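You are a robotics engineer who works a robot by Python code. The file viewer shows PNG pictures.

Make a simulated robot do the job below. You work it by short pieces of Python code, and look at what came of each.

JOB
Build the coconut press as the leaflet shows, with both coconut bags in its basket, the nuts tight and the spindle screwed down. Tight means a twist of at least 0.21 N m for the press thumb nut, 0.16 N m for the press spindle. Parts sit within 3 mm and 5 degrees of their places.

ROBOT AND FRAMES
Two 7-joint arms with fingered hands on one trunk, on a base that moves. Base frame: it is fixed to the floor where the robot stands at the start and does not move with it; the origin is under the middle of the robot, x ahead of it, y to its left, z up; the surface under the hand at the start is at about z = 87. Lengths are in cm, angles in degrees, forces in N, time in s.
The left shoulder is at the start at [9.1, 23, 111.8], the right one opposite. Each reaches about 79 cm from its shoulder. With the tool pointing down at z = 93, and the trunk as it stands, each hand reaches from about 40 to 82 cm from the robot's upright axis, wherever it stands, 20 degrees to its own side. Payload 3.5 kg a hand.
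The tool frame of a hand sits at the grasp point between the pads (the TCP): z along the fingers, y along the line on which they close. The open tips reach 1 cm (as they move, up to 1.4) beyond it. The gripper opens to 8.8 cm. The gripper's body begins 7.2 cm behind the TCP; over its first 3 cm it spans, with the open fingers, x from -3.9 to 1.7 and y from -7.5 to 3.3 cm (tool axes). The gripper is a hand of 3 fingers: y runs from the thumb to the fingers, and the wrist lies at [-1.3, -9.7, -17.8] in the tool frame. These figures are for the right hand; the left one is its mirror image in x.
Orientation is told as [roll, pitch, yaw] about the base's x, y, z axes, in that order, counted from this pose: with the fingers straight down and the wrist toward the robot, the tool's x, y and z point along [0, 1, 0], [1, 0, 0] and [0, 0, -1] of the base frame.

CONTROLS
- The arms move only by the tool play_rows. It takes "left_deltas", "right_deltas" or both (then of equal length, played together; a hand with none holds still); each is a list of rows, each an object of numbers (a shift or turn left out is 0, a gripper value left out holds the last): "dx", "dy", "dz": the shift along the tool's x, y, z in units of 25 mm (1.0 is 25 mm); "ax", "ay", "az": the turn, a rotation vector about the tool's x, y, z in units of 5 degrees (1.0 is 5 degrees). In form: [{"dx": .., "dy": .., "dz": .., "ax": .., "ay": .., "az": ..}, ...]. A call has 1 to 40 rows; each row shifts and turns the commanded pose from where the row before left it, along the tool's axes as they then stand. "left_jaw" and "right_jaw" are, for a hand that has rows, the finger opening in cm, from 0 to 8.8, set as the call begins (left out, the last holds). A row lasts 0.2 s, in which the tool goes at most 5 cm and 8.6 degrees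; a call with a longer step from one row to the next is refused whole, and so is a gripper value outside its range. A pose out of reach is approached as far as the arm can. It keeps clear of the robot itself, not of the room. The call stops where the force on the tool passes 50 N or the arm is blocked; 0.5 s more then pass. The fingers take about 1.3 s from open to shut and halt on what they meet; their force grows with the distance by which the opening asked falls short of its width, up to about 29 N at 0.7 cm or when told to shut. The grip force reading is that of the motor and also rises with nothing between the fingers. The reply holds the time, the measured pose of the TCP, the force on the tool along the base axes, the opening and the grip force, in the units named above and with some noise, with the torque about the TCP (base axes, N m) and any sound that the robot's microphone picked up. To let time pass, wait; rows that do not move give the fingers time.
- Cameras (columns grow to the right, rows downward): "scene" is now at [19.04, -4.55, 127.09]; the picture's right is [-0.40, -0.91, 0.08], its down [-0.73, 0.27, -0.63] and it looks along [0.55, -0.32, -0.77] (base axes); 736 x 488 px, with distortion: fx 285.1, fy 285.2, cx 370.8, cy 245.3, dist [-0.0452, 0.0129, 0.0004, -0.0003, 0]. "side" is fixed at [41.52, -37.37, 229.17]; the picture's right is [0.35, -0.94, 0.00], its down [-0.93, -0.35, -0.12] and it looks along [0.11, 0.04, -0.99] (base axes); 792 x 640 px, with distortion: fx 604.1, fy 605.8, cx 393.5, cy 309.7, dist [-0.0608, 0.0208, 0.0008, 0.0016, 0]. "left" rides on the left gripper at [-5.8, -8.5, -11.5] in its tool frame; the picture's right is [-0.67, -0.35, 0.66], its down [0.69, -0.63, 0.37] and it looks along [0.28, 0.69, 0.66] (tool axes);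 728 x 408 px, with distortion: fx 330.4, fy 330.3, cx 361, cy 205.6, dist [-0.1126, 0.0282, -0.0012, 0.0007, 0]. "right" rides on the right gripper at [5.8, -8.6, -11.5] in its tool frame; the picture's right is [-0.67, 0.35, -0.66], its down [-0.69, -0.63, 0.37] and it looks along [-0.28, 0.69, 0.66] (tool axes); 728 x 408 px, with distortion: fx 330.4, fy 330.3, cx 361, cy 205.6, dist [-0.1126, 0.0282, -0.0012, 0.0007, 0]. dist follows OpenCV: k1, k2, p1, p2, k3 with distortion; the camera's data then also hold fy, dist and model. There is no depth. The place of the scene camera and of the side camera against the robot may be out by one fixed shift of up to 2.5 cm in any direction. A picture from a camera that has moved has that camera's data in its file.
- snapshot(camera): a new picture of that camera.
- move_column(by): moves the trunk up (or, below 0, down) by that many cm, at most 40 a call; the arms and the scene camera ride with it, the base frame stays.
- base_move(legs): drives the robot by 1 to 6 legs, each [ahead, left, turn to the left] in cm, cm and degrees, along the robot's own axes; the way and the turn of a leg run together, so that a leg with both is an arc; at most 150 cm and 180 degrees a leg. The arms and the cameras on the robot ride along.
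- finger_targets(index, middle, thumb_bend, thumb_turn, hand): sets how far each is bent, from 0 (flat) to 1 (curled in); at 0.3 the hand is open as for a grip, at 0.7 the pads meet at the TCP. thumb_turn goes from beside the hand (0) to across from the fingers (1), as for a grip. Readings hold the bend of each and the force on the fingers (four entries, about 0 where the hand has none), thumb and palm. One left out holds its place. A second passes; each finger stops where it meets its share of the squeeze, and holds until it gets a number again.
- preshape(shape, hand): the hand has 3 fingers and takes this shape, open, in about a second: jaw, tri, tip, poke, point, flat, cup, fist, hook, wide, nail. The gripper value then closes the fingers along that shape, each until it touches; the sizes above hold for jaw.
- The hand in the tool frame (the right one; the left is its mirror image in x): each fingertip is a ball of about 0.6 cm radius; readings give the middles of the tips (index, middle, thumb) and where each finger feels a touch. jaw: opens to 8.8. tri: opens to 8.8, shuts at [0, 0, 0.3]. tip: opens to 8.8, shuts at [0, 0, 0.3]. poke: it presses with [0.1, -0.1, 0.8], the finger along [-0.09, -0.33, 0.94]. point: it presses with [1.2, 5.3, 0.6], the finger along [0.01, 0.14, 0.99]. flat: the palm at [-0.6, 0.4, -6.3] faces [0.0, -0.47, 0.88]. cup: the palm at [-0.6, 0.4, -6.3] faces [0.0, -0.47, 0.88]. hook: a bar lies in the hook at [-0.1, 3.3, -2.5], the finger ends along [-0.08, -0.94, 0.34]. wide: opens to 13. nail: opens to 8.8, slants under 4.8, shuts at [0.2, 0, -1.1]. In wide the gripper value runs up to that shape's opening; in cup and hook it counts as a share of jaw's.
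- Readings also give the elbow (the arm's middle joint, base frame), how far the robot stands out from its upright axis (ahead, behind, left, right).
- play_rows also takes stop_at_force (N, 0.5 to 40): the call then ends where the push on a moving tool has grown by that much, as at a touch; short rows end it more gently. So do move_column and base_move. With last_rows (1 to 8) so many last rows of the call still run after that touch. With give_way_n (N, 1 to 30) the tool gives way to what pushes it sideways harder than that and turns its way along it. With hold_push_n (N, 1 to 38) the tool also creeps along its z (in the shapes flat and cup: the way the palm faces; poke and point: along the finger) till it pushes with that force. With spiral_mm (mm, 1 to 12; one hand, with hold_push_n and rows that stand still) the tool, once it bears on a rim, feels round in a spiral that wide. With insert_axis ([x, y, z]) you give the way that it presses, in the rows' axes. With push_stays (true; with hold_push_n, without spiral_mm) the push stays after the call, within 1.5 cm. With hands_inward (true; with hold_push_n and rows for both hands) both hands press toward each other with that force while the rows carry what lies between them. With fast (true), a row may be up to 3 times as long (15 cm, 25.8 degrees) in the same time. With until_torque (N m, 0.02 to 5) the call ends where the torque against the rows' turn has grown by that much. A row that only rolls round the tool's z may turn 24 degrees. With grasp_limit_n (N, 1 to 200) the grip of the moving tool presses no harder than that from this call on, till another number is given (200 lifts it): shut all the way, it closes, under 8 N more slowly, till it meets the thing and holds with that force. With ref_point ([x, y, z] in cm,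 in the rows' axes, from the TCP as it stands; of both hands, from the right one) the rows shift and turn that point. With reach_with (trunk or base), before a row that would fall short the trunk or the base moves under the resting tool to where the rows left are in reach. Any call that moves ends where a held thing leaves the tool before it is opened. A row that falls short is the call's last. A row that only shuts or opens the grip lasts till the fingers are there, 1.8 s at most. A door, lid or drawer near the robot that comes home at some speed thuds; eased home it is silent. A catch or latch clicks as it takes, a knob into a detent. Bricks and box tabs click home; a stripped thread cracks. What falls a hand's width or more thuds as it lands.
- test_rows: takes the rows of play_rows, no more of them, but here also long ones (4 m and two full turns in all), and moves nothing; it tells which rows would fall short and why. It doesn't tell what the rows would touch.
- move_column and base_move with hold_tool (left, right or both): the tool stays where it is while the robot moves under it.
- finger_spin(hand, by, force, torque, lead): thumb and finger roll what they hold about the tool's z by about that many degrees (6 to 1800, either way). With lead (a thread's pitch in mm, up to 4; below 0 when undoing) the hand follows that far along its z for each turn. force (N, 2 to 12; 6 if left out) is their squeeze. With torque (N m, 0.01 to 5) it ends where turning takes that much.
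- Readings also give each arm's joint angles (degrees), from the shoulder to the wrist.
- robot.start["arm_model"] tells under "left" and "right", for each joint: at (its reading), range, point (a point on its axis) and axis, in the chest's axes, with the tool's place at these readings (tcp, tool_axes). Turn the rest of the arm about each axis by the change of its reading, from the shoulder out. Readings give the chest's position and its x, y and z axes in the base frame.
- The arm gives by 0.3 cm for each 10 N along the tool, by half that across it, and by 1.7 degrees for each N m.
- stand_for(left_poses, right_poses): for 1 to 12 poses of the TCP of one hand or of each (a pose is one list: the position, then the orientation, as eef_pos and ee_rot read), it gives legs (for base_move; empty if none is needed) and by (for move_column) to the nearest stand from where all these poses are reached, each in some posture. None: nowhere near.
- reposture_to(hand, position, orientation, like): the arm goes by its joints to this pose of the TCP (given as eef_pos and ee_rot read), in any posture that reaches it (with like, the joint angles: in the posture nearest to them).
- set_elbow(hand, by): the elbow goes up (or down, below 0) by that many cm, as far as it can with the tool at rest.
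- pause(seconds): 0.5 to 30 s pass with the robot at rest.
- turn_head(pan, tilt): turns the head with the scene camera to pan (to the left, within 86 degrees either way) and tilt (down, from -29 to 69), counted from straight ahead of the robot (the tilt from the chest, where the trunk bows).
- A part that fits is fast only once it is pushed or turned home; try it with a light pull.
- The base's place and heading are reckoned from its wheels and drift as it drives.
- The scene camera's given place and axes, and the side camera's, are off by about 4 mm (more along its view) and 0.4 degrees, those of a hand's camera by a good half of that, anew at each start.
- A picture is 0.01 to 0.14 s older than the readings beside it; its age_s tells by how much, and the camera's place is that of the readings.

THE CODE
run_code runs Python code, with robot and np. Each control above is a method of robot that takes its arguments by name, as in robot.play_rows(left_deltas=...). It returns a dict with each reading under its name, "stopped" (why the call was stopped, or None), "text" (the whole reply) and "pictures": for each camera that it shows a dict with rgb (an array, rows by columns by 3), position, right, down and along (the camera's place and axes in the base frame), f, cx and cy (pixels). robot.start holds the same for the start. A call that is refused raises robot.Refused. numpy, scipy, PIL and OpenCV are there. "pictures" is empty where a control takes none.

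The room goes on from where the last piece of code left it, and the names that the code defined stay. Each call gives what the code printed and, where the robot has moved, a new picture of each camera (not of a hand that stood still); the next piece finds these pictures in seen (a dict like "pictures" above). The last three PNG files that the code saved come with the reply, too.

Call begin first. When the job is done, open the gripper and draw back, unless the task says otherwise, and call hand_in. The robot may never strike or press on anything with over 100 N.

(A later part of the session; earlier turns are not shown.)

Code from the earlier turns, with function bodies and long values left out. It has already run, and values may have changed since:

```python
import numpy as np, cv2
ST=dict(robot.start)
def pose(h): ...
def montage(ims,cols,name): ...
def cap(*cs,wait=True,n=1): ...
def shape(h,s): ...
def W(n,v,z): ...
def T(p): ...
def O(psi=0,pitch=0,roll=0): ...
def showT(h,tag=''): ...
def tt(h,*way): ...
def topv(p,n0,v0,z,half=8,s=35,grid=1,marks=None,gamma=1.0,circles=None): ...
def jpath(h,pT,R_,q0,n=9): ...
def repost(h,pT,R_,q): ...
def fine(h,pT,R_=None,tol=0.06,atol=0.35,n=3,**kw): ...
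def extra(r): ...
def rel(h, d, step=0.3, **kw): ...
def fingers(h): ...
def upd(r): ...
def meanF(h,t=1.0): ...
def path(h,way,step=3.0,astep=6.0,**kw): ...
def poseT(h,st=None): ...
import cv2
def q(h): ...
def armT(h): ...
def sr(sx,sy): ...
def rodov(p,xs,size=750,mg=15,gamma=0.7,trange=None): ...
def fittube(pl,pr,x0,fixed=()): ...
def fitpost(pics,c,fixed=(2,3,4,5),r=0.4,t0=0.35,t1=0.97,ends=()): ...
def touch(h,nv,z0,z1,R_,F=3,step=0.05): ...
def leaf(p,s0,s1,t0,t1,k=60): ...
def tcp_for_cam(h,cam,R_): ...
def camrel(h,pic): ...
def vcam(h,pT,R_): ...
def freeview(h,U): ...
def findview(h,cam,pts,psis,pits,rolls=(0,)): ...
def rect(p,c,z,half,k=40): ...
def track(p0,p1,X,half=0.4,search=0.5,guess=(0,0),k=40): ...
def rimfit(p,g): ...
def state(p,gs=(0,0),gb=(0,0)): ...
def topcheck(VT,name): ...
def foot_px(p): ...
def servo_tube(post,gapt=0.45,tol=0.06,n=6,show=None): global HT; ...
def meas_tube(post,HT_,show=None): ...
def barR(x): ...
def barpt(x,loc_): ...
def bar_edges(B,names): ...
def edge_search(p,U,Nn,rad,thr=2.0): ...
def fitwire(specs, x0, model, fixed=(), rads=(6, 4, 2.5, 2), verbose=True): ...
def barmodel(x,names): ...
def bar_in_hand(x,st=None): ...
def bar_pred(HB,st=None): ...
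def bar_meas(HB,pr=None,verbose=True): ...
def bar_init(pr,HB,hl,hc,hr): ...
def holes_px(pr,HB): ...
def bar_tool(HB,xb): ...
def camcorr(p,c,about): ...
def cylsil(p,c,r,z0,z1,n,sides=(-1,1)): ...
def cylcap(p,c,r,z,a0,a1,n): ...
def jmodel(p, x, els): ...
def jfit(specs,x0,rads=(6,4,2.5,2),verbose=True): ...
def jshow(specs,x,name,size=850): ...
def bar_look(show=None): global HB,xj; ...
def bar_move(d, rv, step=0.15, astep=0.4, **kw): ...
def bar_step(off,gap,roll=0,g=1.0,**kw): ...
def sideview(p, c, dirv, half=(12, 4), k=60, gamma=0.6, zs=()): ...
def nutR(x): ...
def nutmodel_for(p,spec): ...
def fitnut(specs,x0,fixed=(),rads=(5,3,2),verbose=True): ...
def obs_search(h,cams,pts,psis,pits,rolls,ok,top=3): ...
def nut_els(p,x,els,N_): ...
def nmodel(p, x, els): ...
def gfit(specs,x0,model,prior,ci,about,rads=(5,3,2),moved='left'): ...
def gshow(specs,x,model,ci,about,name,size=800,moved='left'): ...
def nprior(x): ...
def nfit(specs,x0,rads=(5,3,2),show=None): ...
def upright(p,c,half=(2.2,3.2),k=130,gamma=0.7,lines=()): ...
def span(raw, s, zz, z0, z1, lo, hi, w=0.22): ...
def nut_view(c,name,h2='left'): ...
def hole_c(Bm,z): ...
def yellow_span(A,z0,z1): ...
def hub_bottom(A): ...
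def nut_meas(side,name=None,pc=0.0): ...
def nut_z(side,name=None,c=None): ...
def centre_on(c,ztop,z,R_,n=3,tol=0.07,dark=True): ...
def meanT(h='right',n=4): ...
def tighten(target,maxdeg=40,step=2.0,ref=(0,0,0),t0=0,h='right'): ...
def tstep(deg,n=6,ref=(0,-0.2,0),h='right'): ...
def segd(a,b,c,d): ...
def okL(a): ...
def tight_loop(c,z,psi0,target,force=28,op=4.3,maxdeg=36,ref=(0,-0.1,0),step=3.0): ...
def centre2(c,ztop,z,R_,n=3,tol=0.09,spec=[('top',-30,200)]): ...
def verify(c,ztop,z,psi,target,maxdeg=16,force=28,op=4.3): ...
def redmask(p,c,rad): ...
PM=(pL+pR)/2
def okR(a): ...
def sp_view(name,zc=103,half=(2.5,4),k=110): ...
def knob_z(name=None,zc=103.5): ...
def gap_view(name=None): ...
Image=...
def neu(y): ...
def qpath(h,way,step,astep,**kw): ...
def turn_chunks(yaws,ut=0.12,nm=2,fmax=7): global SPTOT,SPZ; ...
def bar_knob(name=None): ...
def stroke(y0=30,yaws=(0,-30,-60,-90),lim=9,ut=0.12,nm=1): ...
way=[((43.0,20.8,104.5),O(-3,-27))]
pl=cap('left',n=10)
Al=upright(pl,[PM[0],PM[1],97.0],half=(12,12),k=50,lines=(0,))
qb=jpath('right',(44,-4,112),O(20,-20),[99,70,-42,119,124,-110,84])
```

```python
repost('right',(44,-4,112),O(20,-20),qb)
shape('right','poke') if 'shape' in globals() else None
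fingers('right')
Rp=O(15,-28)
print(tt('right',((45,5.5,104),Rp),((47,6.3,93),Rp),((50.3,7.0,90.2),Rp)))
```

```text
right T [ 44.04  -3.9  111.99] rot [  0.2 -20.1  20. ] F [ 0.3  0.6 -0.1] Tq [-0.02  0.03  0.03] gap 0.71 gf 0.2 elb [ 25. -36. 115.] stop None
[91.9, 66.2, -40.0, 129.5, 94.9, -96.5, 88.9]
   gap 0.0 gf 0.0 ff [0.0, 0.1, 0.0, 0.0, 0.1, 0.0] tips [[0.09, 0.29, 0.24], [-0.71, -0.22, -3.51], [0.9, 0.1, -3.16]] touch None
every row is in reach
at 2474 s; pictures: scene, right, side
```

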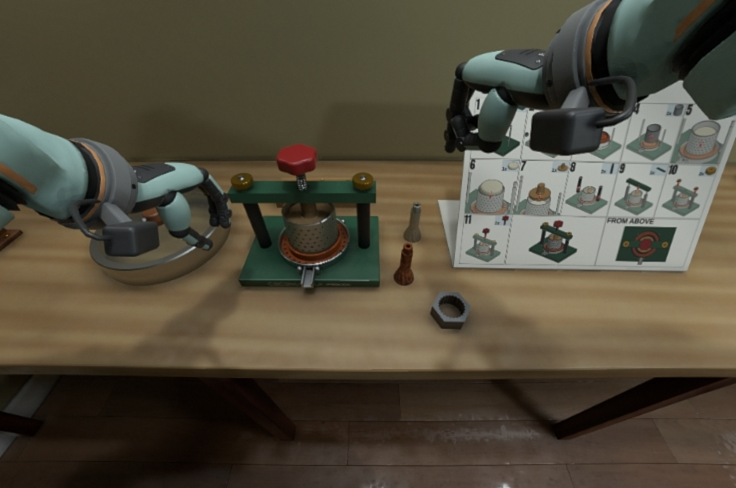

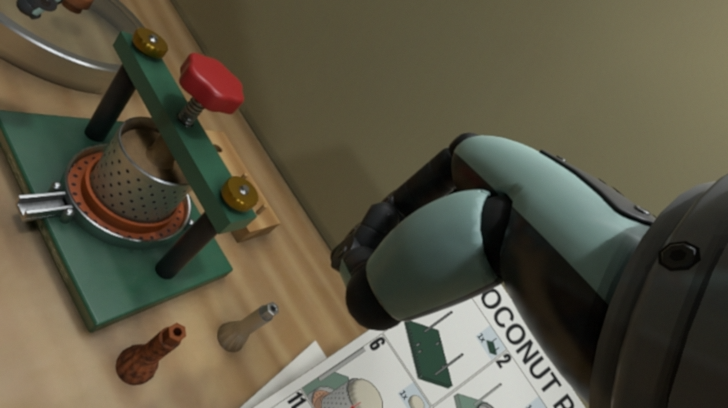

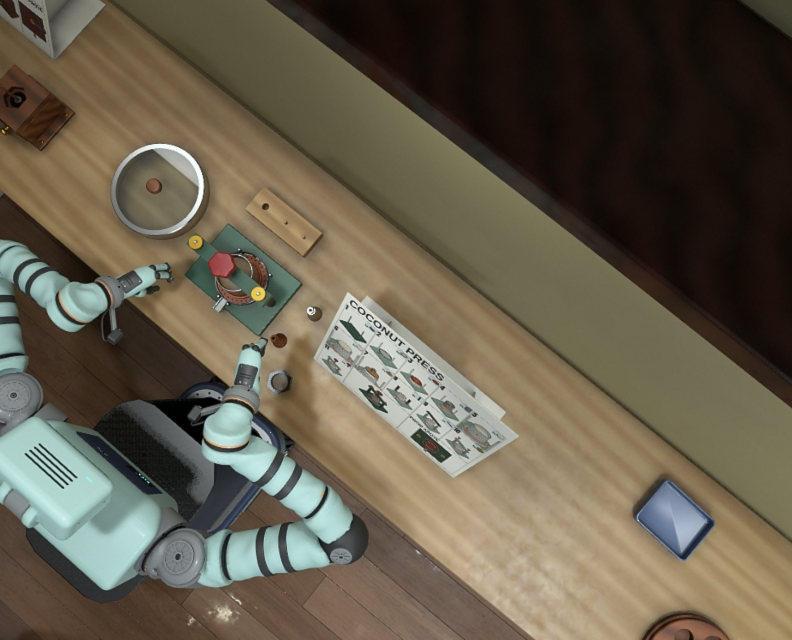

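```python
Rp=O(15,-36)
print(tt('right',((44.5,5.8,104),Rp),((46.5,6.5,94),Rp),((49.9,7.3,89.9),Rp)))
```

```text
every row is in reach
at 2474 s; pictures: scene, side
```

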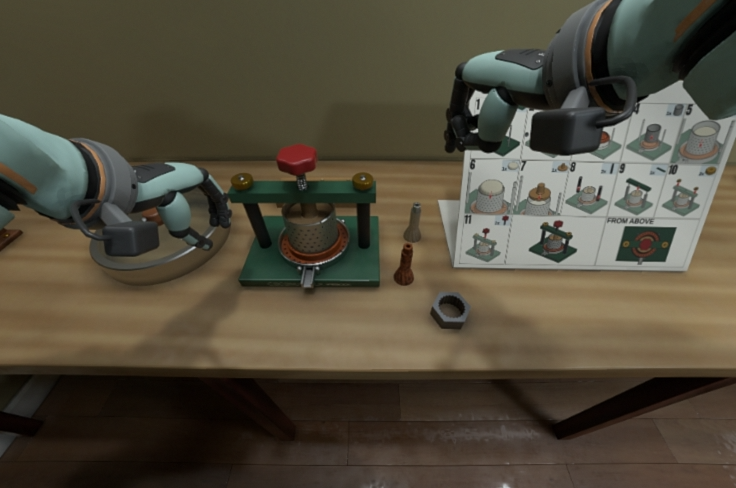

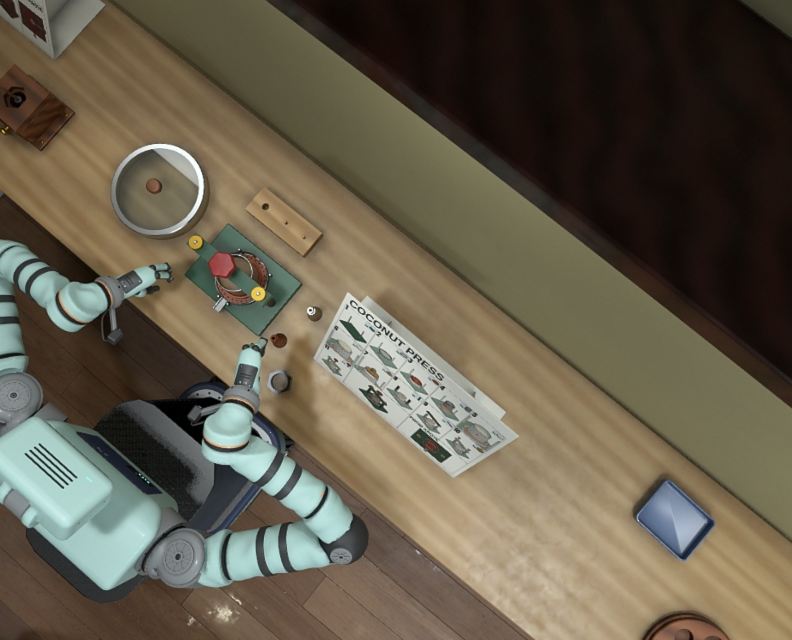

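```python
r=path('right',[((44.5,5.8,104),Rp)],step=2.0,astep=4)
r=path('right',[((46.0,6.5,95),Rp),((47.8,7.0,92.2),Rp)],step=1.0,astep=4)
print(q('right')); print(armT('right').round(0)); showT('left')
pl,pr=cap('left','right',n=3)
a=topv(pl,51,10,90.3,half=8,s=40); b=topv(pr,51,10,90.3,half=8,s=40)
montage([a,b],2,'ng_1.png')
```

```text
right T [ 44.43   5.72 104.08] rot [ -0.1 -35.6  14.8] F [ 0.8 -0.4  0.6] Tq [-0.02 -0.02  0.01] gap 0.0 gf 0.0 elb [ 31. -28. 108.] stop None
 right T [47.92  6.92 92.09] rot [  0.1 -36.1  15.1] F [ 0.4  0.9 -0.5] Tq [ 0.02  0.02 -0.01] gap 0.0 gf 0.1 elb [ 30. -28. 101.] stop None
[ 77.  40. -73. 126.  28. -96. 115.]
[[  3.  -8. 109.]
 [  4. -15. 110.]
 [ 12. -19. 107.]
 [ 30. -28. 101.]
 [ 32. -18. 101.]
 [ 30.   1. 101.]
 [ 36.   2.  99.]]
 left T [ 43.59  23.45 103.03] rot [ -0.2  -8.1 -14.7] F [-0.5  0.6  0. ] Tq [0.02 0.01 0.  ] gap 1.89 gf 0.1 elb [ 28.  55. 110.] stop None
at 2480 s; pictures: scene, right, side, ng_1.png
```

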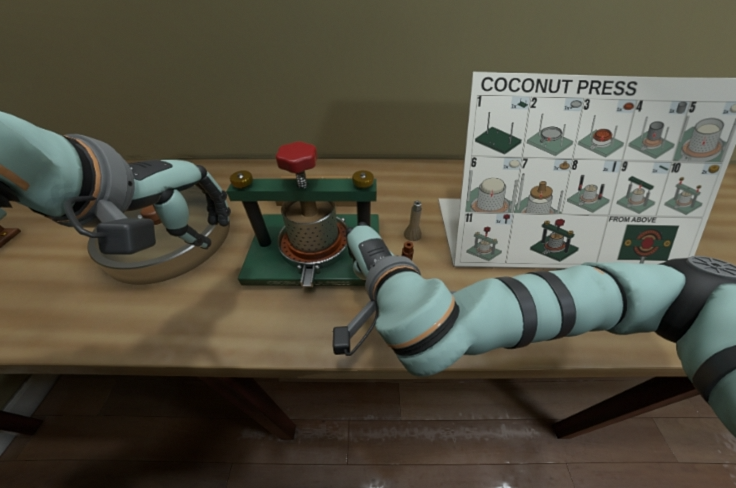

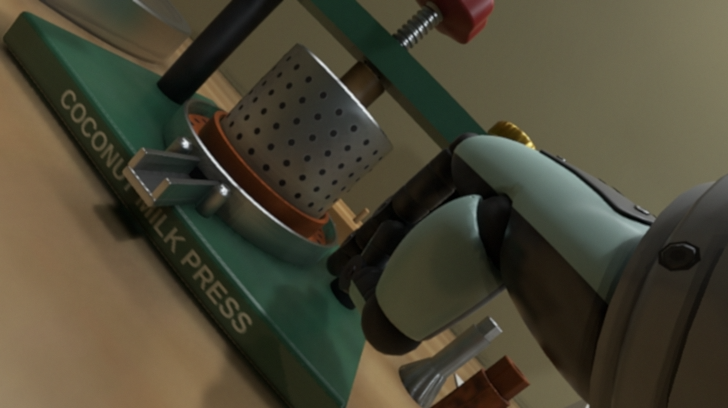

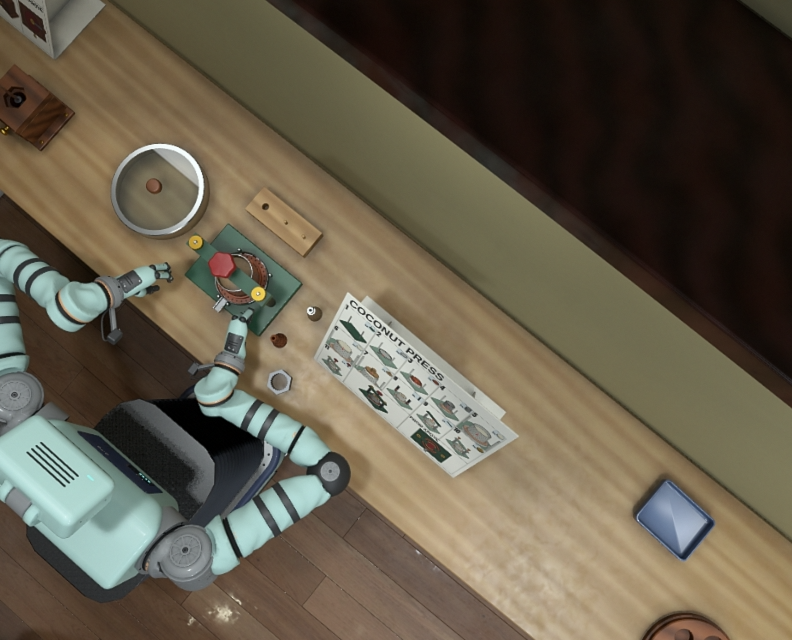

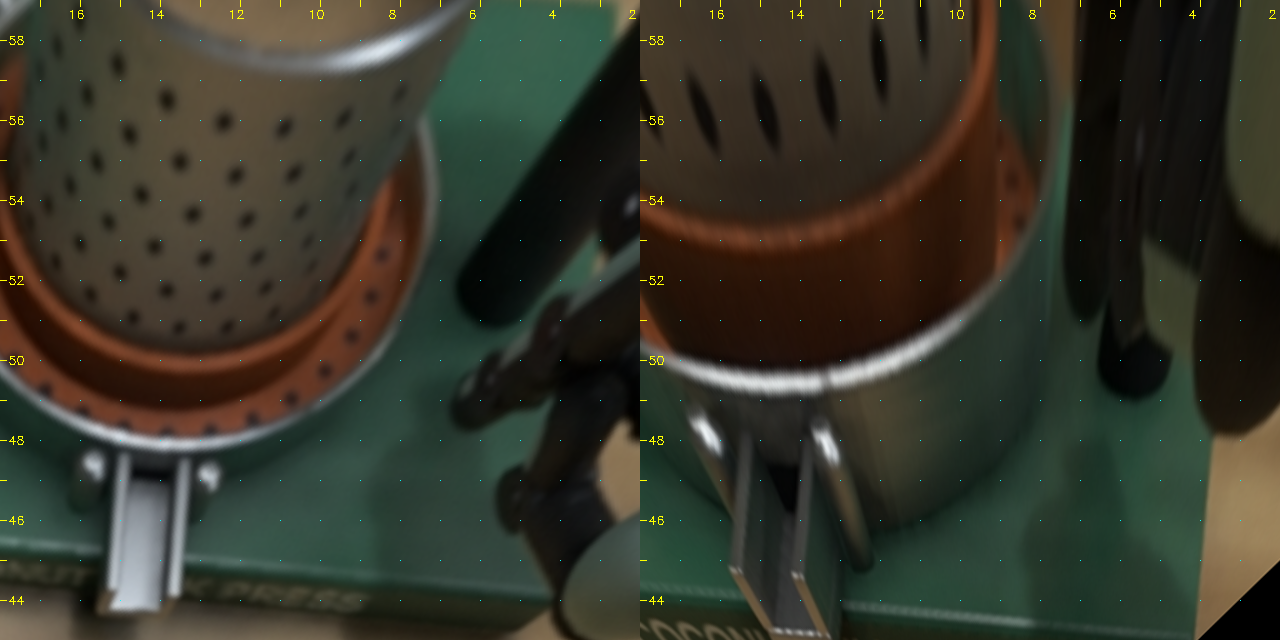

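```python
r=path('right',[((48.8,7.1,90.6),Rp),((49.9,7.15,90.05),Rp)],step=0.4,astep=4,stop_at_force=4)
fine('right',(49.9,7.15,90.05),Rp); fingers('right')
pl,pr=cap('left','right',n=6); NL0,NR0=pl,pr
Al=upright(pl,[PM[0],PM[1],96.0],half=(9,11),k=40,lines=(0,)); Ar=upright(pr,[PM[0],PM[1],96.0],half=(9,11),k=40,lines=(0,))
montage([Al[0],Ar[0]],2,'ng_2.png'); print(Al[4],Ar[4],T(pr['position']))
```

```text
right T [50.05  7.09 90.19] rot [  0.1 -36.1  15.1] F [ 0.7  0.  -0.6] Tq [0. 0. 0.] gap 0.0 gf 0.0 elb [ 30. -27. 101.] stop None
 right T [49.95  7.3  90.07] rot [ -0.1 -35.8  15.3] F [-0.  -0.6  0. ] Tq [ 0.03  0.01 -0.01] gap 0.0 gf 0.0 elb [ 30. -27. 101.] stop None
   gap 0.0 gf 0.0 ff [0.1, 0.0, 0.1, 0.0, 0.1, 0.1] tips [[0.21, 0.09, 0.28], [-0.78, -0.28, -3.85], [0.51, -0.32, -3.52]] touch None
[-0.29 -0.96] [ 0.25 -0.97] [35.38  9.2  94.38]
at 2485 s; pictures: scene, right, side, ng_2.png
```

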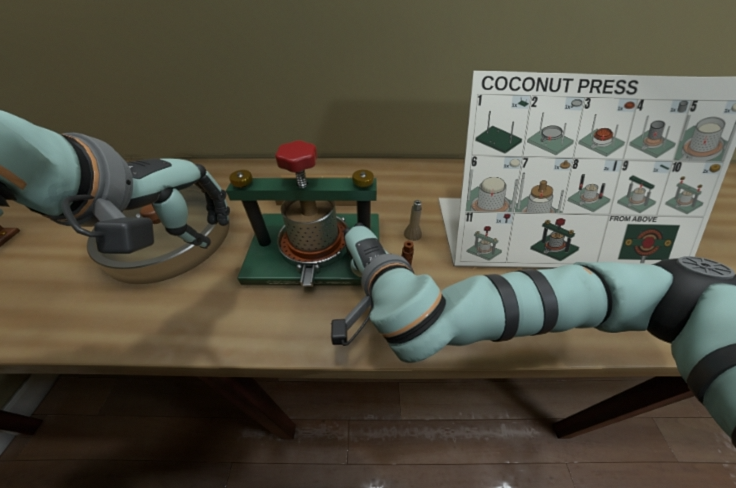

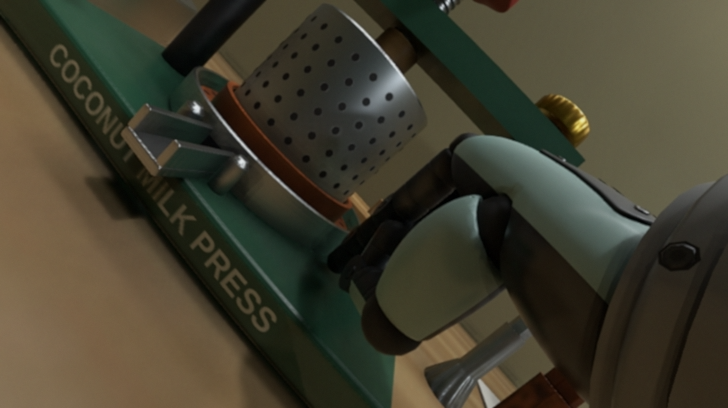

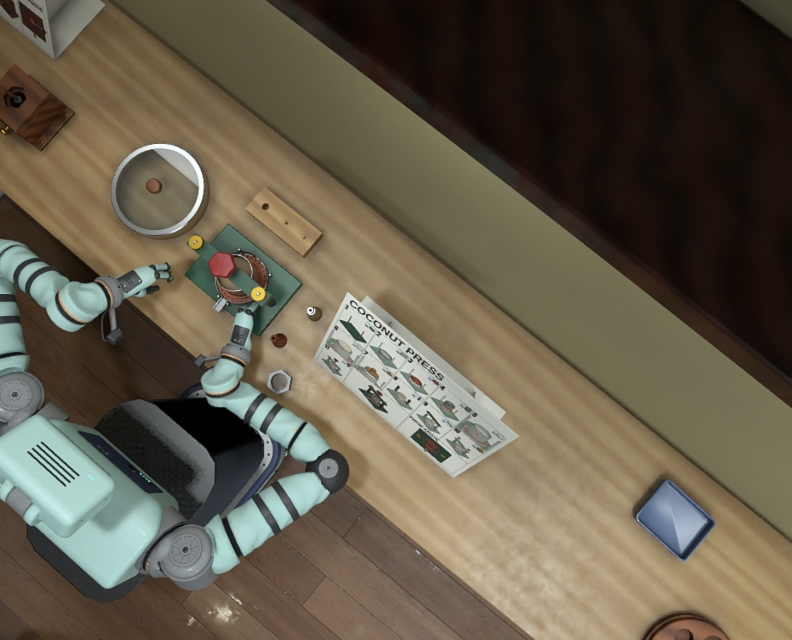

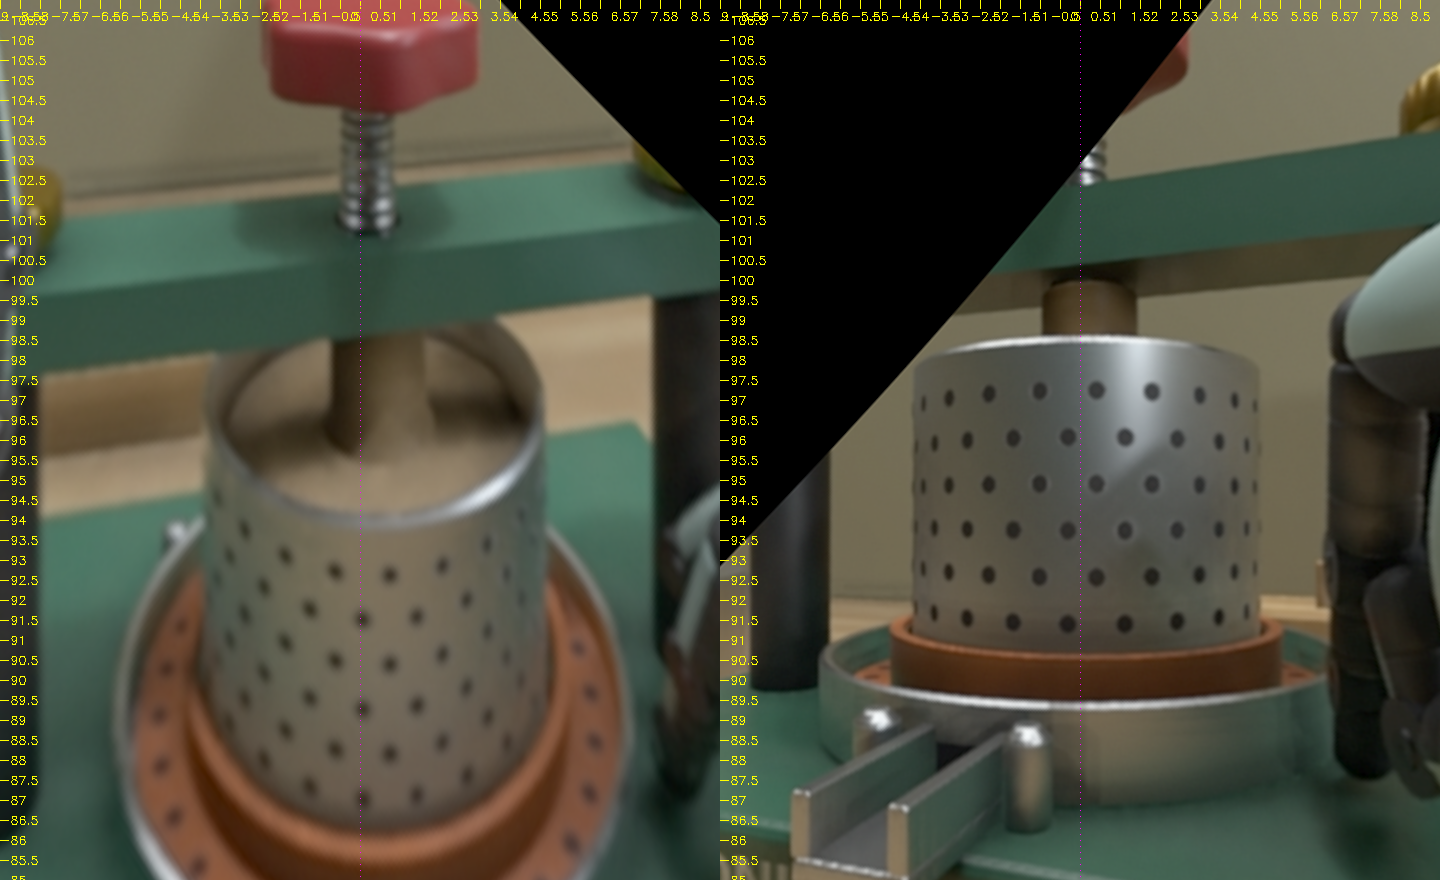

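```python
def urect(p,base=NL0):
    pp=dict(base); pp['rgb']=p['rgb']
    return upright(pp,[PM[0],PM[1],96.0],half=(9,11),k=40,lines=())[1].astype(np.float32).mean(2)
U0=urect(NL0)
REG=dict(spindle=(255,10,490,230),follower=(310,350,450,450),basket=(260,545,500,780),strainer=(135,640,200,800))
def track(p):
    U=urect(p); out={}
    for k_,(x0,y0,x1,y1) in REG.items():
        w=np.eye(2,3,dtype=np.float32)
        try:
            cc,w=cv2.findTransformECC(U0[y0:y1,x0:x1],U[y0:y1,x0:x1],w,cv2.MOTION_TRANSLATION,(3,100,1e-5),None,5); out[k_]=w[:,2]/4.0
        except Exception as e: out[k_]=np.array([np.nan,np.nan])
    return {k_:(out[k_]-out['spindle']).round(2) if k_!='spindle' else out[k_].round(2) for k_ in out}   # mm, +x = to the right
def nudge(d=0.07):
    p,R=pose('right'); dd=R.T@W(0.094*d*0.5,d,0)/2.5
    r=upd(robot.play_rows(right_deltas=[dict(dx=float(dd[0])/2,dy=float(dd[1])/2,dz=float(dd[2])/2)]*2)); extra(r)
    F,Tq=meanF('right',0.5); pl=cap('left',wait=False,n=3); tr=track(pl)
    print(poseT('right')[0].round(2),'F',F.round(1),'ff',ST['right_finger forces'][0],{k:v.tolist() for k,v in tr.items()})
    return F,tr
for i in range(14):
    F,tr=nudge()
    if tr['basket'][0]<-1.0 or np.linalg.norm(F)>6: break
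```

```text
[49.96  7.26 90.1 ] F [ 0.3 -0.9 -0.1] ff 0.1 {'spindle': [-0.009999999776482582, -0.009999999776482582], 'follower': [-0.009999999776482582, -0.009999999776482582], 'basket': [-0.019999999552965164, -0.009999999776482582], 'strainer': [-0.029999999329447746, 0.009999999776482582]}
[49.97  7.33 90.04] F [ 0.   0.  -0.4] ff 0.0 {'spindle': [-0.019999999552965164, -0.019999999552965164], 'follower': [-0.009999999776482582, -0.009999999776482582], 'basket': [-0.019999999552965164, -0.019999999552965164], 'strainer': [0.009999999776482582, 0.0]}
[49.88  7.46 90.15] F [0.1 0.4 0.4] ff 0.0 {'spindle': [-0.009999999776482582, -0.009999999776482582], 'follower': [-0.019999999552965164, 0.0], 'basket': [-0.019999999552965164, -0.009999999776482582], 'strainer': [0.009999999776482582, 0.029999999329447746]}
[49.8   7.53 89.99] F [-0.2 -0.1  0.7] ff 0.0 {'spindle': [-0.009999999776482582, -0.019999999552965164], 'follower': [-0.019999999552965164, -0.029999999329447746], 'basket': [-0.029999999329447746, -0.019999999552965164], 'strainer': [-0.029999999329447746, -0.019999999552965164]}
[49.89  7.52 90.07] F [-0.2  0.3  0.3] ff 0.0 {'spindle': [-0.029999999329447746, 0.009999999776482582], 'follower': [-0.009999999776482582, -0.0], 'basket': [-0.03999999910593033, -0.009999999776482582], 'strainer': [-0.009999999776482582, 0.019999999552965164]}
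[49.88  7.54 90.05] F [-0.4  1.5 -0.8] ff 0.0 {'spindle': [-0.009999999776482582, -0.019999999552965164], 'follower': [-0.0, -0.0], 'basket': [-0.019999999552965164, -0.009999999776482582], 'strainer': [-0.019999999552965164, -0.0]}
[49.84  7.63 90.07] F [-0.6 -0.4  0.1] ff 0.1 {'spindle': [-0.009999999776482582, -0.009999999776482582], 'follower': [-0.0, -0.029999999329447746], 'basket': [-0.019999999552965164, -0.009999999776482582], 'strainer': [0.009999999776482582, -0.009999999776482582]}
[49.95  7.75 89.99] F [ 0.8 -0.3 -0.2] ff 0.0 {'spindle': [-0.15000000596046448, -0.019999999552965164], 'follower': [0.05999999865889549, -0.03999999910593033], 'basket': [-0.009999999776482582, -0.0], 'strainer': [-0.009999999776482582, -0.009999999776482582]}
[49.96  7.72 90.11] F [-0.5  0.2 -0.1] ff 0.0 {'spindle': [-0.0, -0.019999999552965164], 'follower': [-0.009999999776482582, -0.009999999776482582], 'basket': [-0.029999999329447746, -0.019999999552965164], 'strainer': [0.019999999552965164, 0.019999999552965164]}
[49.96  7.72 90.11] F [-0.7  0.4 -0.1] ff 0.1 {'spindle': [0.0, -0.009999999776482582], 'follower': [-0.009999999776482582, -0.0], 'basket': [-0.029999999329447746, -0.009999999776482582], 'strainer': [-0.019999999552965164, 0.0]}
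[49.95  7.9  90.12] F [-1.8 -2.3  0. ] ff 2.2 {'spindle': [-0.5400000214576721, 0.10000000149011612], 'follower': [0.019999999552965164, -0.11999999731779099], 'basket': [-0.10000000149011612, -0.10999999940395355], 'strainer': [-0.019999999552965164, -0.14000000059604645]}
[49.93  7.9  90.09] F [-0.4 -0.5 -1.7] ff 1.8 {'spindle': [-0.3400000035762787, 0.11999999731779099], 'follower': [-1.4800000190734863, 0.2199999988079071], 'basket': [-2.0299999713897705, -0.38999998569488525], 'strainer': [-1.5800000429153442, -0.23999999463558197]}
at 2498 s; pictures: scene, right, side
```

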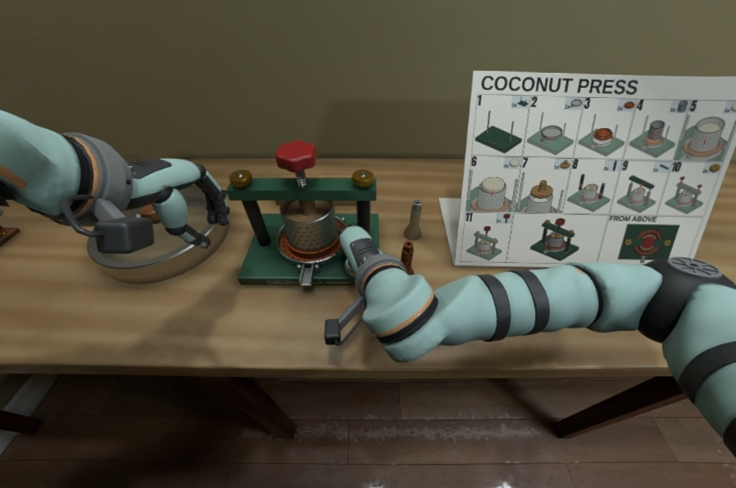

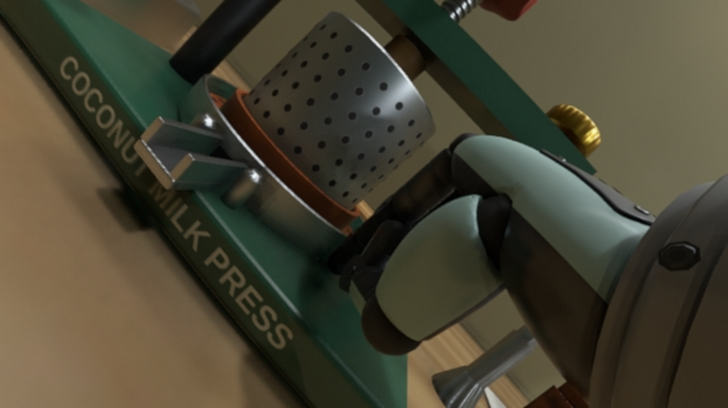

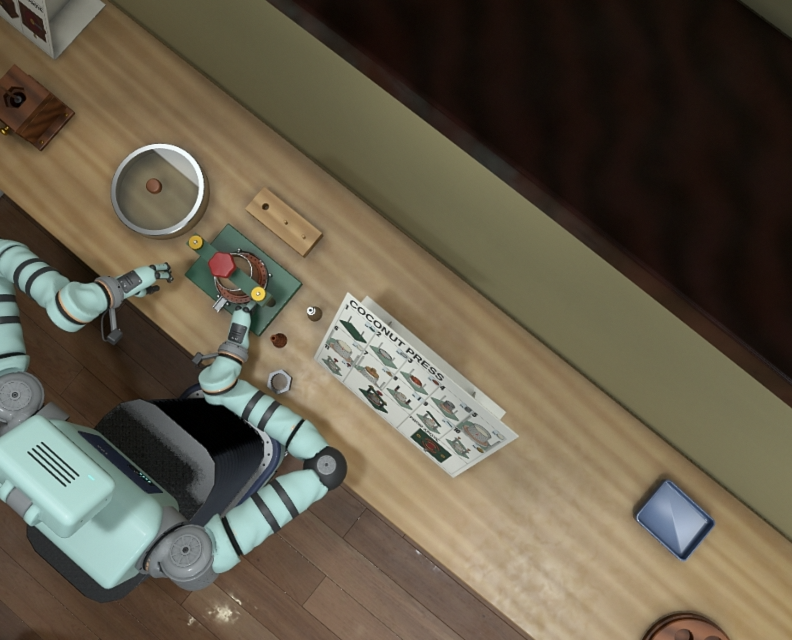

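```python
showT('right')
R1=pose('right')[1]
r=rel('right',(-0.3,-0.6,0),step=0.2)
r=rel('right',(-2.5,-0.3,2.5),step=0.6)
r=rel('right',(-1.5,-0.5,6),step=1.0)
pl,pr=cap('left','right',n=8)
print({k:np.round(v.astype(float),2).tolist() for k,v in track(pl).items()})
Al=upright(pl,[PM[0],PM[1],96.5],half=(7.5,10),k=50,lines=(0,)); Ar=upright(pr,[PM[0],PM[1],96.5],half=(7.5,10),k=50,lines=(0,))
montage([Al[0],Ar[0]],2,'ng_3.png'); print(Al[4],Ar[4],T(pr['position']))
NL1,NR1=pl,pr
```

```text
right T [49.93  7.9  90.09] rot [ -0.2 -35.8  15.3] F [-0.4 -0.5 -1.7] Tq [-0.03 -0.02  0.  ] gap 0.0 gf 0.0 elb [ 30. -27. 101.] stop None
 right T [49.57  7.4  90.04] rot [ -0.2 -35.8  15.3] F [ 0.8  0.2 -0.3] Tq [-0.02 -0.01  0.  ] gap 0.0 gf 0.1 elb [ 30. -28. 101.] stop None
 right T [47.2   7.12 92.71] rot [ -0.1 -35.8  15.2] F [ 0.1  0.3 -0.2] Tq [-0.02 -0.04 -0.03] gap 0.0 gf 0.1 elb [ 30. -27. 101.] stop None
 right T [45.63  6.81 98.57] rot [  0.  -35.8  15.2] F [-0.   0.7 -0.9] Tq [ 0.05  0.02 -0.01] gap 0.0 gf 0.1 elb [ 31. -28. 104.] stop None
{'spindle': [-0.03, -0.03], 'follower': [-1.29, 0.97], 'basket': [-1.96, -0.4], 'strainer': [-1.69, -0.37]}
[-0.29 -0.96] [ 0.23 -0.97] [ 31.23   8.65 102.72]
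at 2503 s; pictures: scene, right, side, ng_3.png
```

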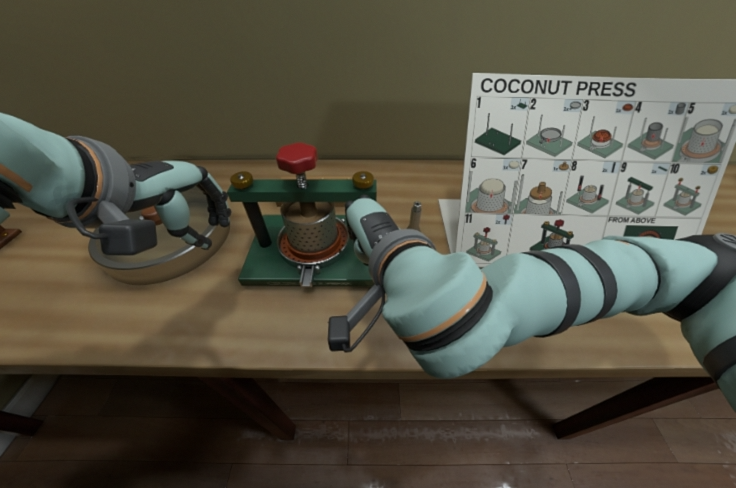

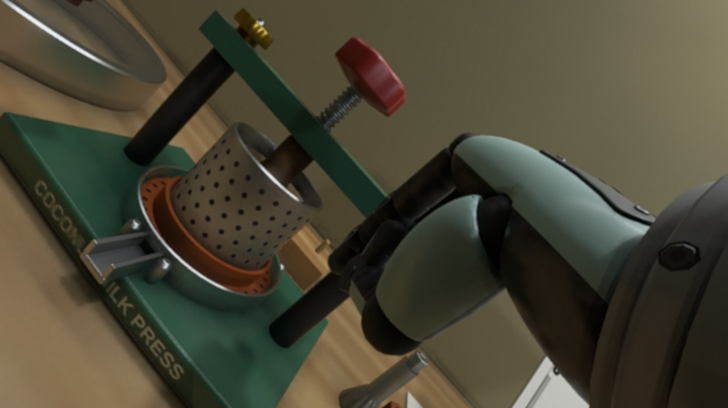

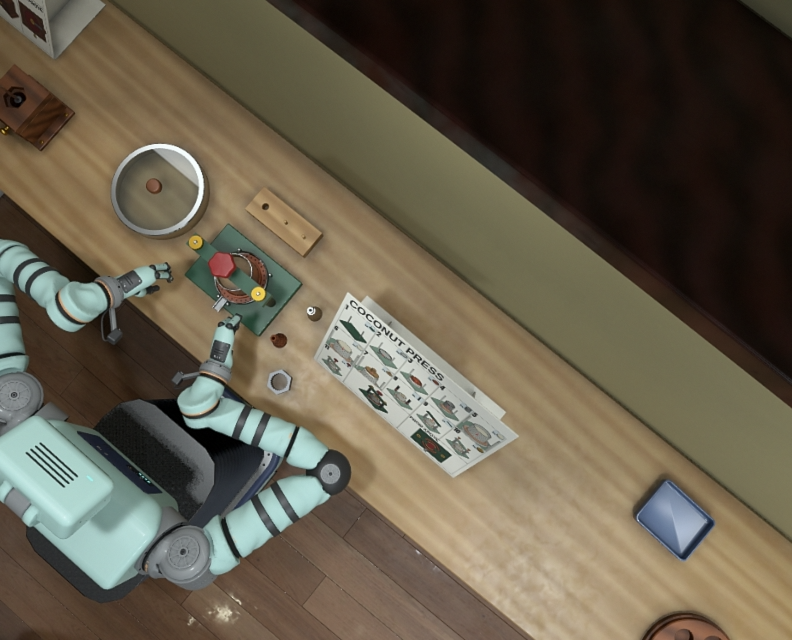

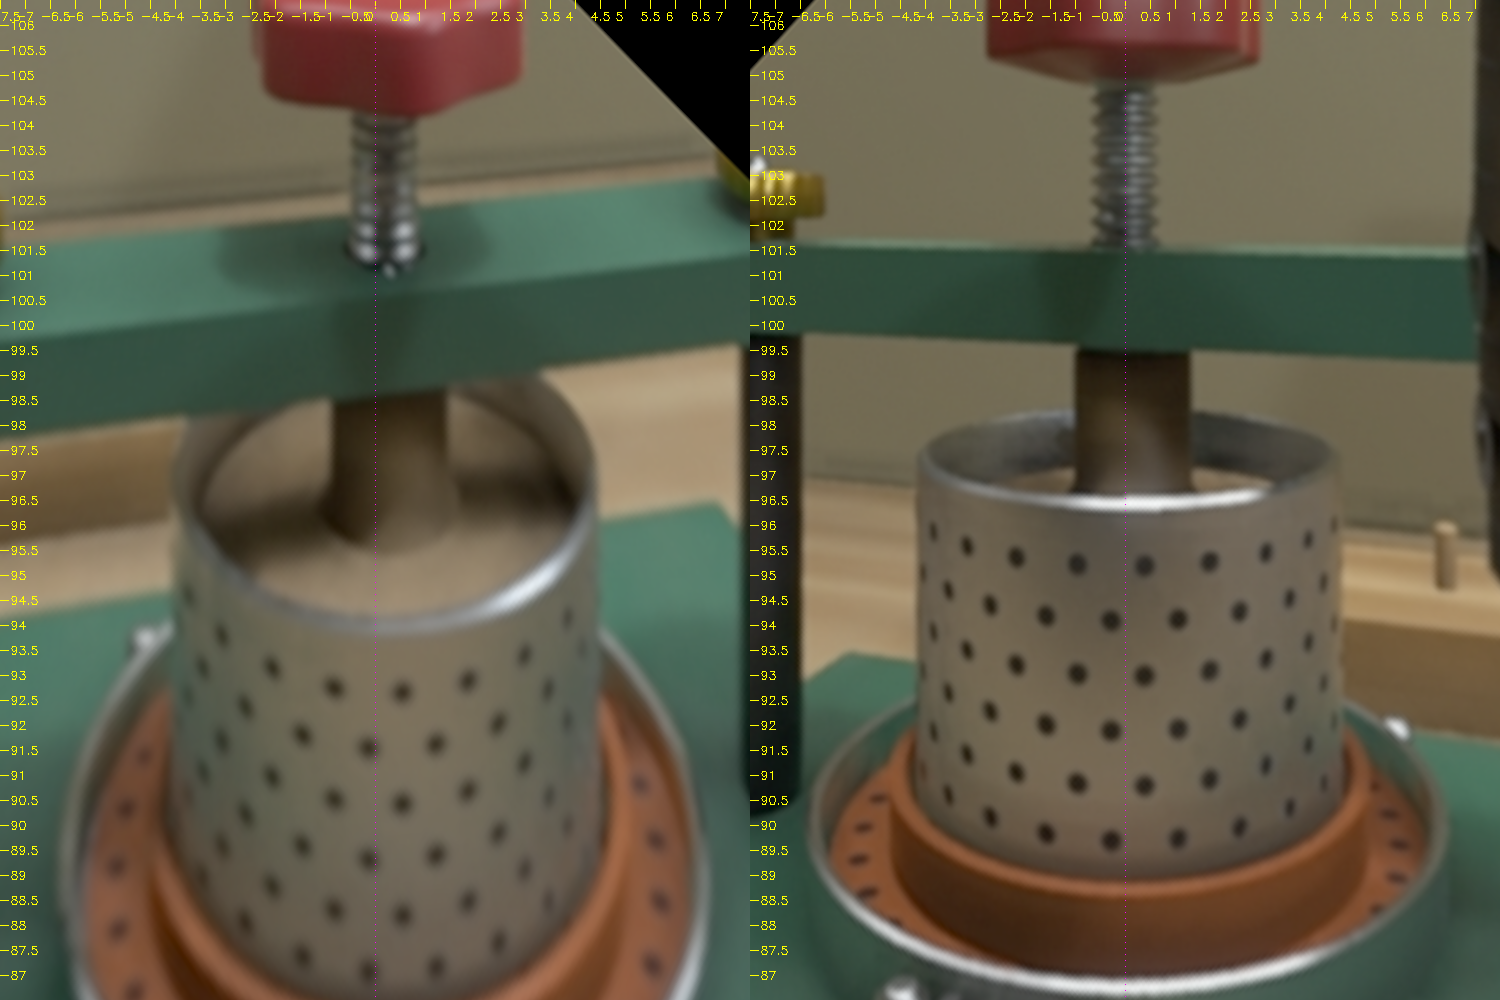

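```python
way=[((44.5,4,107),O(15,-28)),((42,-10,114),O(15,-10))]
print(tt('right',*way))
r=path('right',way,step=2.0,astep=4)
way=[((46.5,30.5,101),O(-48,0))]
print(tt('left',*way))
r=path('left',way,step=1.5,astep=5)
pl=cap('left',n=8)
Al=upright(pl,[PM[0],PM[1],96.5],half=(8,10),k=55,lines=(0,))
montage([Al[0]],1,'fin_5.png'); print(Al[4],T(pl['position']))
```

```text
every row is in reach
 right T [ 41.92 -10.12 113.84] rot [  0.  -10.5  15.2] F [-0.2 -0.3 -0.2] Tq [ 0.04 -0.03  0.02] gap 0.0 gf 0.0 elb [ 21. -39. 117.] stop None
every row is in reach
 left T [ 46.46  30.46 100.89] rot [ -0.2   0.1 -48.4] F [ 0.8 -0.1  0.9] Tq [ 0.01  0.03 -0.02] gap 1.89 gf 0.0 elb [ 24.  58. 105.] stop None
[-0.74 -0.67] [ 36.45  33.03 112.54]
at 2509 s; pictures: scene, right, left, side, fin_5.png
```

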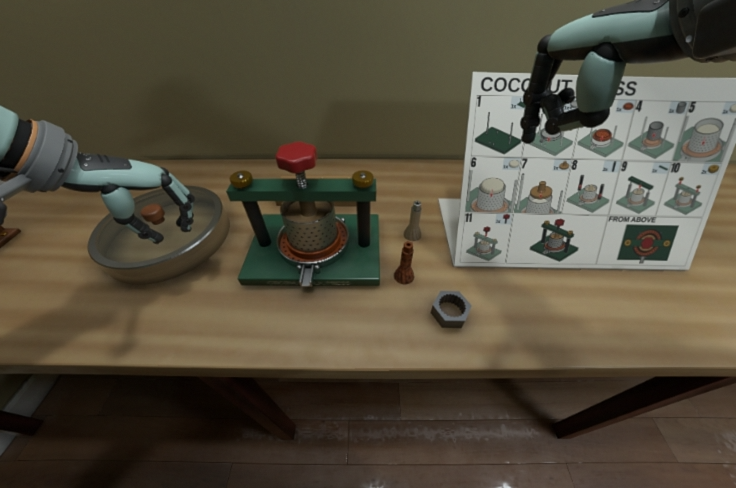

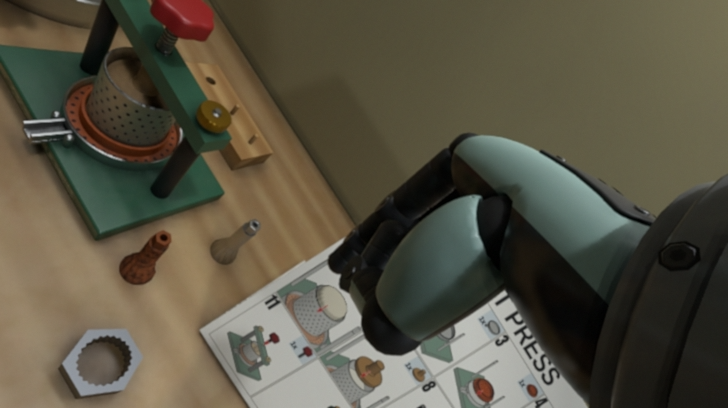

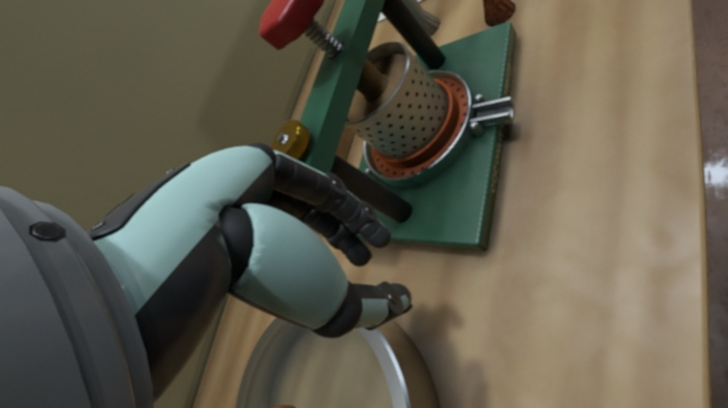

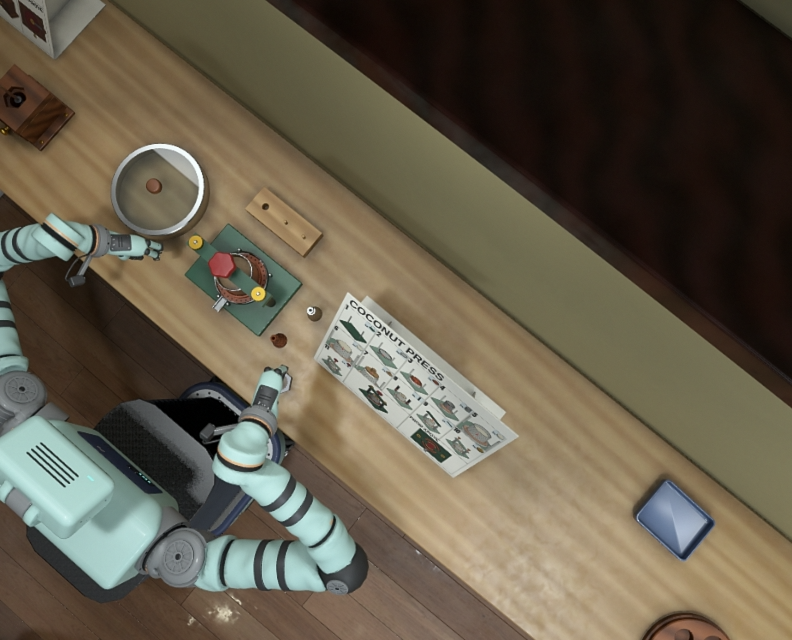

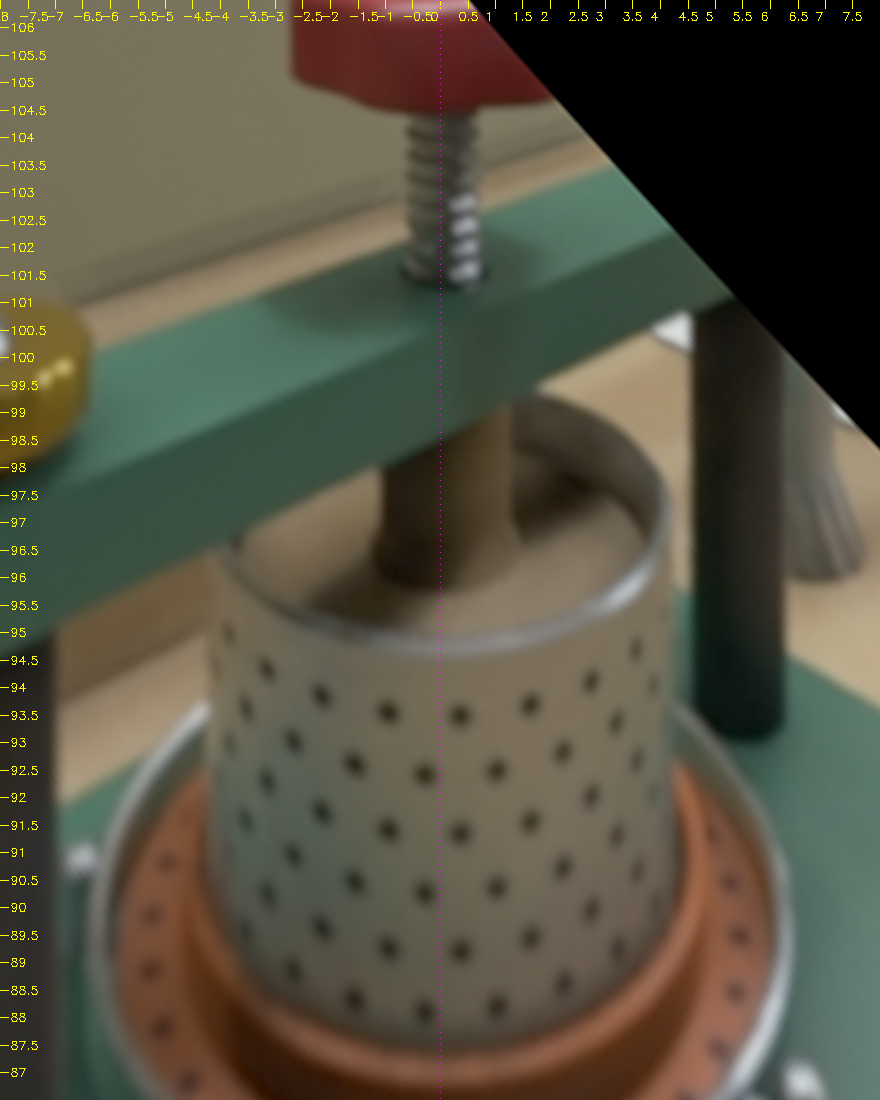

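```python
way=[((44,33,112),O(-35,0)),((40,38,116),O(-25,0))]
print(tt('left',*way))
r=path('left',way,step=2.0,astep=5)
way=[((38,-16,116),O(10,0))]
print(tt('right',*way))
r=path('right',way,step=2.0,astep=5)
shape('left','jaw'); shape('right','jaw')
r=upd(robot.play_rows(left_deltas=[{}]*3,right_deltas=[{}]*3,left_jaw=8.8,right_jaw=8.8)); extra(r)
upd(robot.pause(seconds=3)); showT('left'); showT('right')
ps,pc=cap('side','scene',n=3)
s0=robot.start['pictures']['side']['rgb']
Image.fromarray(np.hstack([s0,ps['rgb']])).save('fin_6.png')
Image.fromarray(cv2.resize(pc['rgb'][120:340,200:480],None,fx=4,fy=4,interpolation=cv2.INTER_CUBIC)).save('fin_7.png')
```

```text
every row is in reach
 left T [ 40.02  37.93 115.88] rot [ -0.3  -0.3 -25.2] F [ 0.6 -0.9  0.5] Tq [ 0.01 -0.03 -0.01] gap 1.89 gf 0.0 elb [ 16.  60. 117.] stop None
every row is in reach
 right T [ 37.87 -16.2  116.14] rot [0.2 0.2 9.6] F [-0.4  1.   0.3] Tq [ 0.02 -0.02 -0.01] gap 0.0 gf 0.0 elb [ 16. -41. 120.] stop None
 left T [ 39.86  37.97 115.94] rot [ -0.2  -0.3 -25.2] F [-1.1  0.6  0. ] Tq [ 0.03 -0.    0.  ] gap 8.26 gf 0.0 elb [ 16.  60. 117.] stop None
 right T [ 38.   -16.13 115.99] rot [0.1 0.2 9.6] F [-0.2  0.3 -0.4] Tq [ 0.   -0.01  0.03] gap 8.09 gf 0.1 elb [ 16. -41. 120.] stop None
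at 2522 s; pictures: scene, right, left, side, fin_6.png, fin_7.png
```

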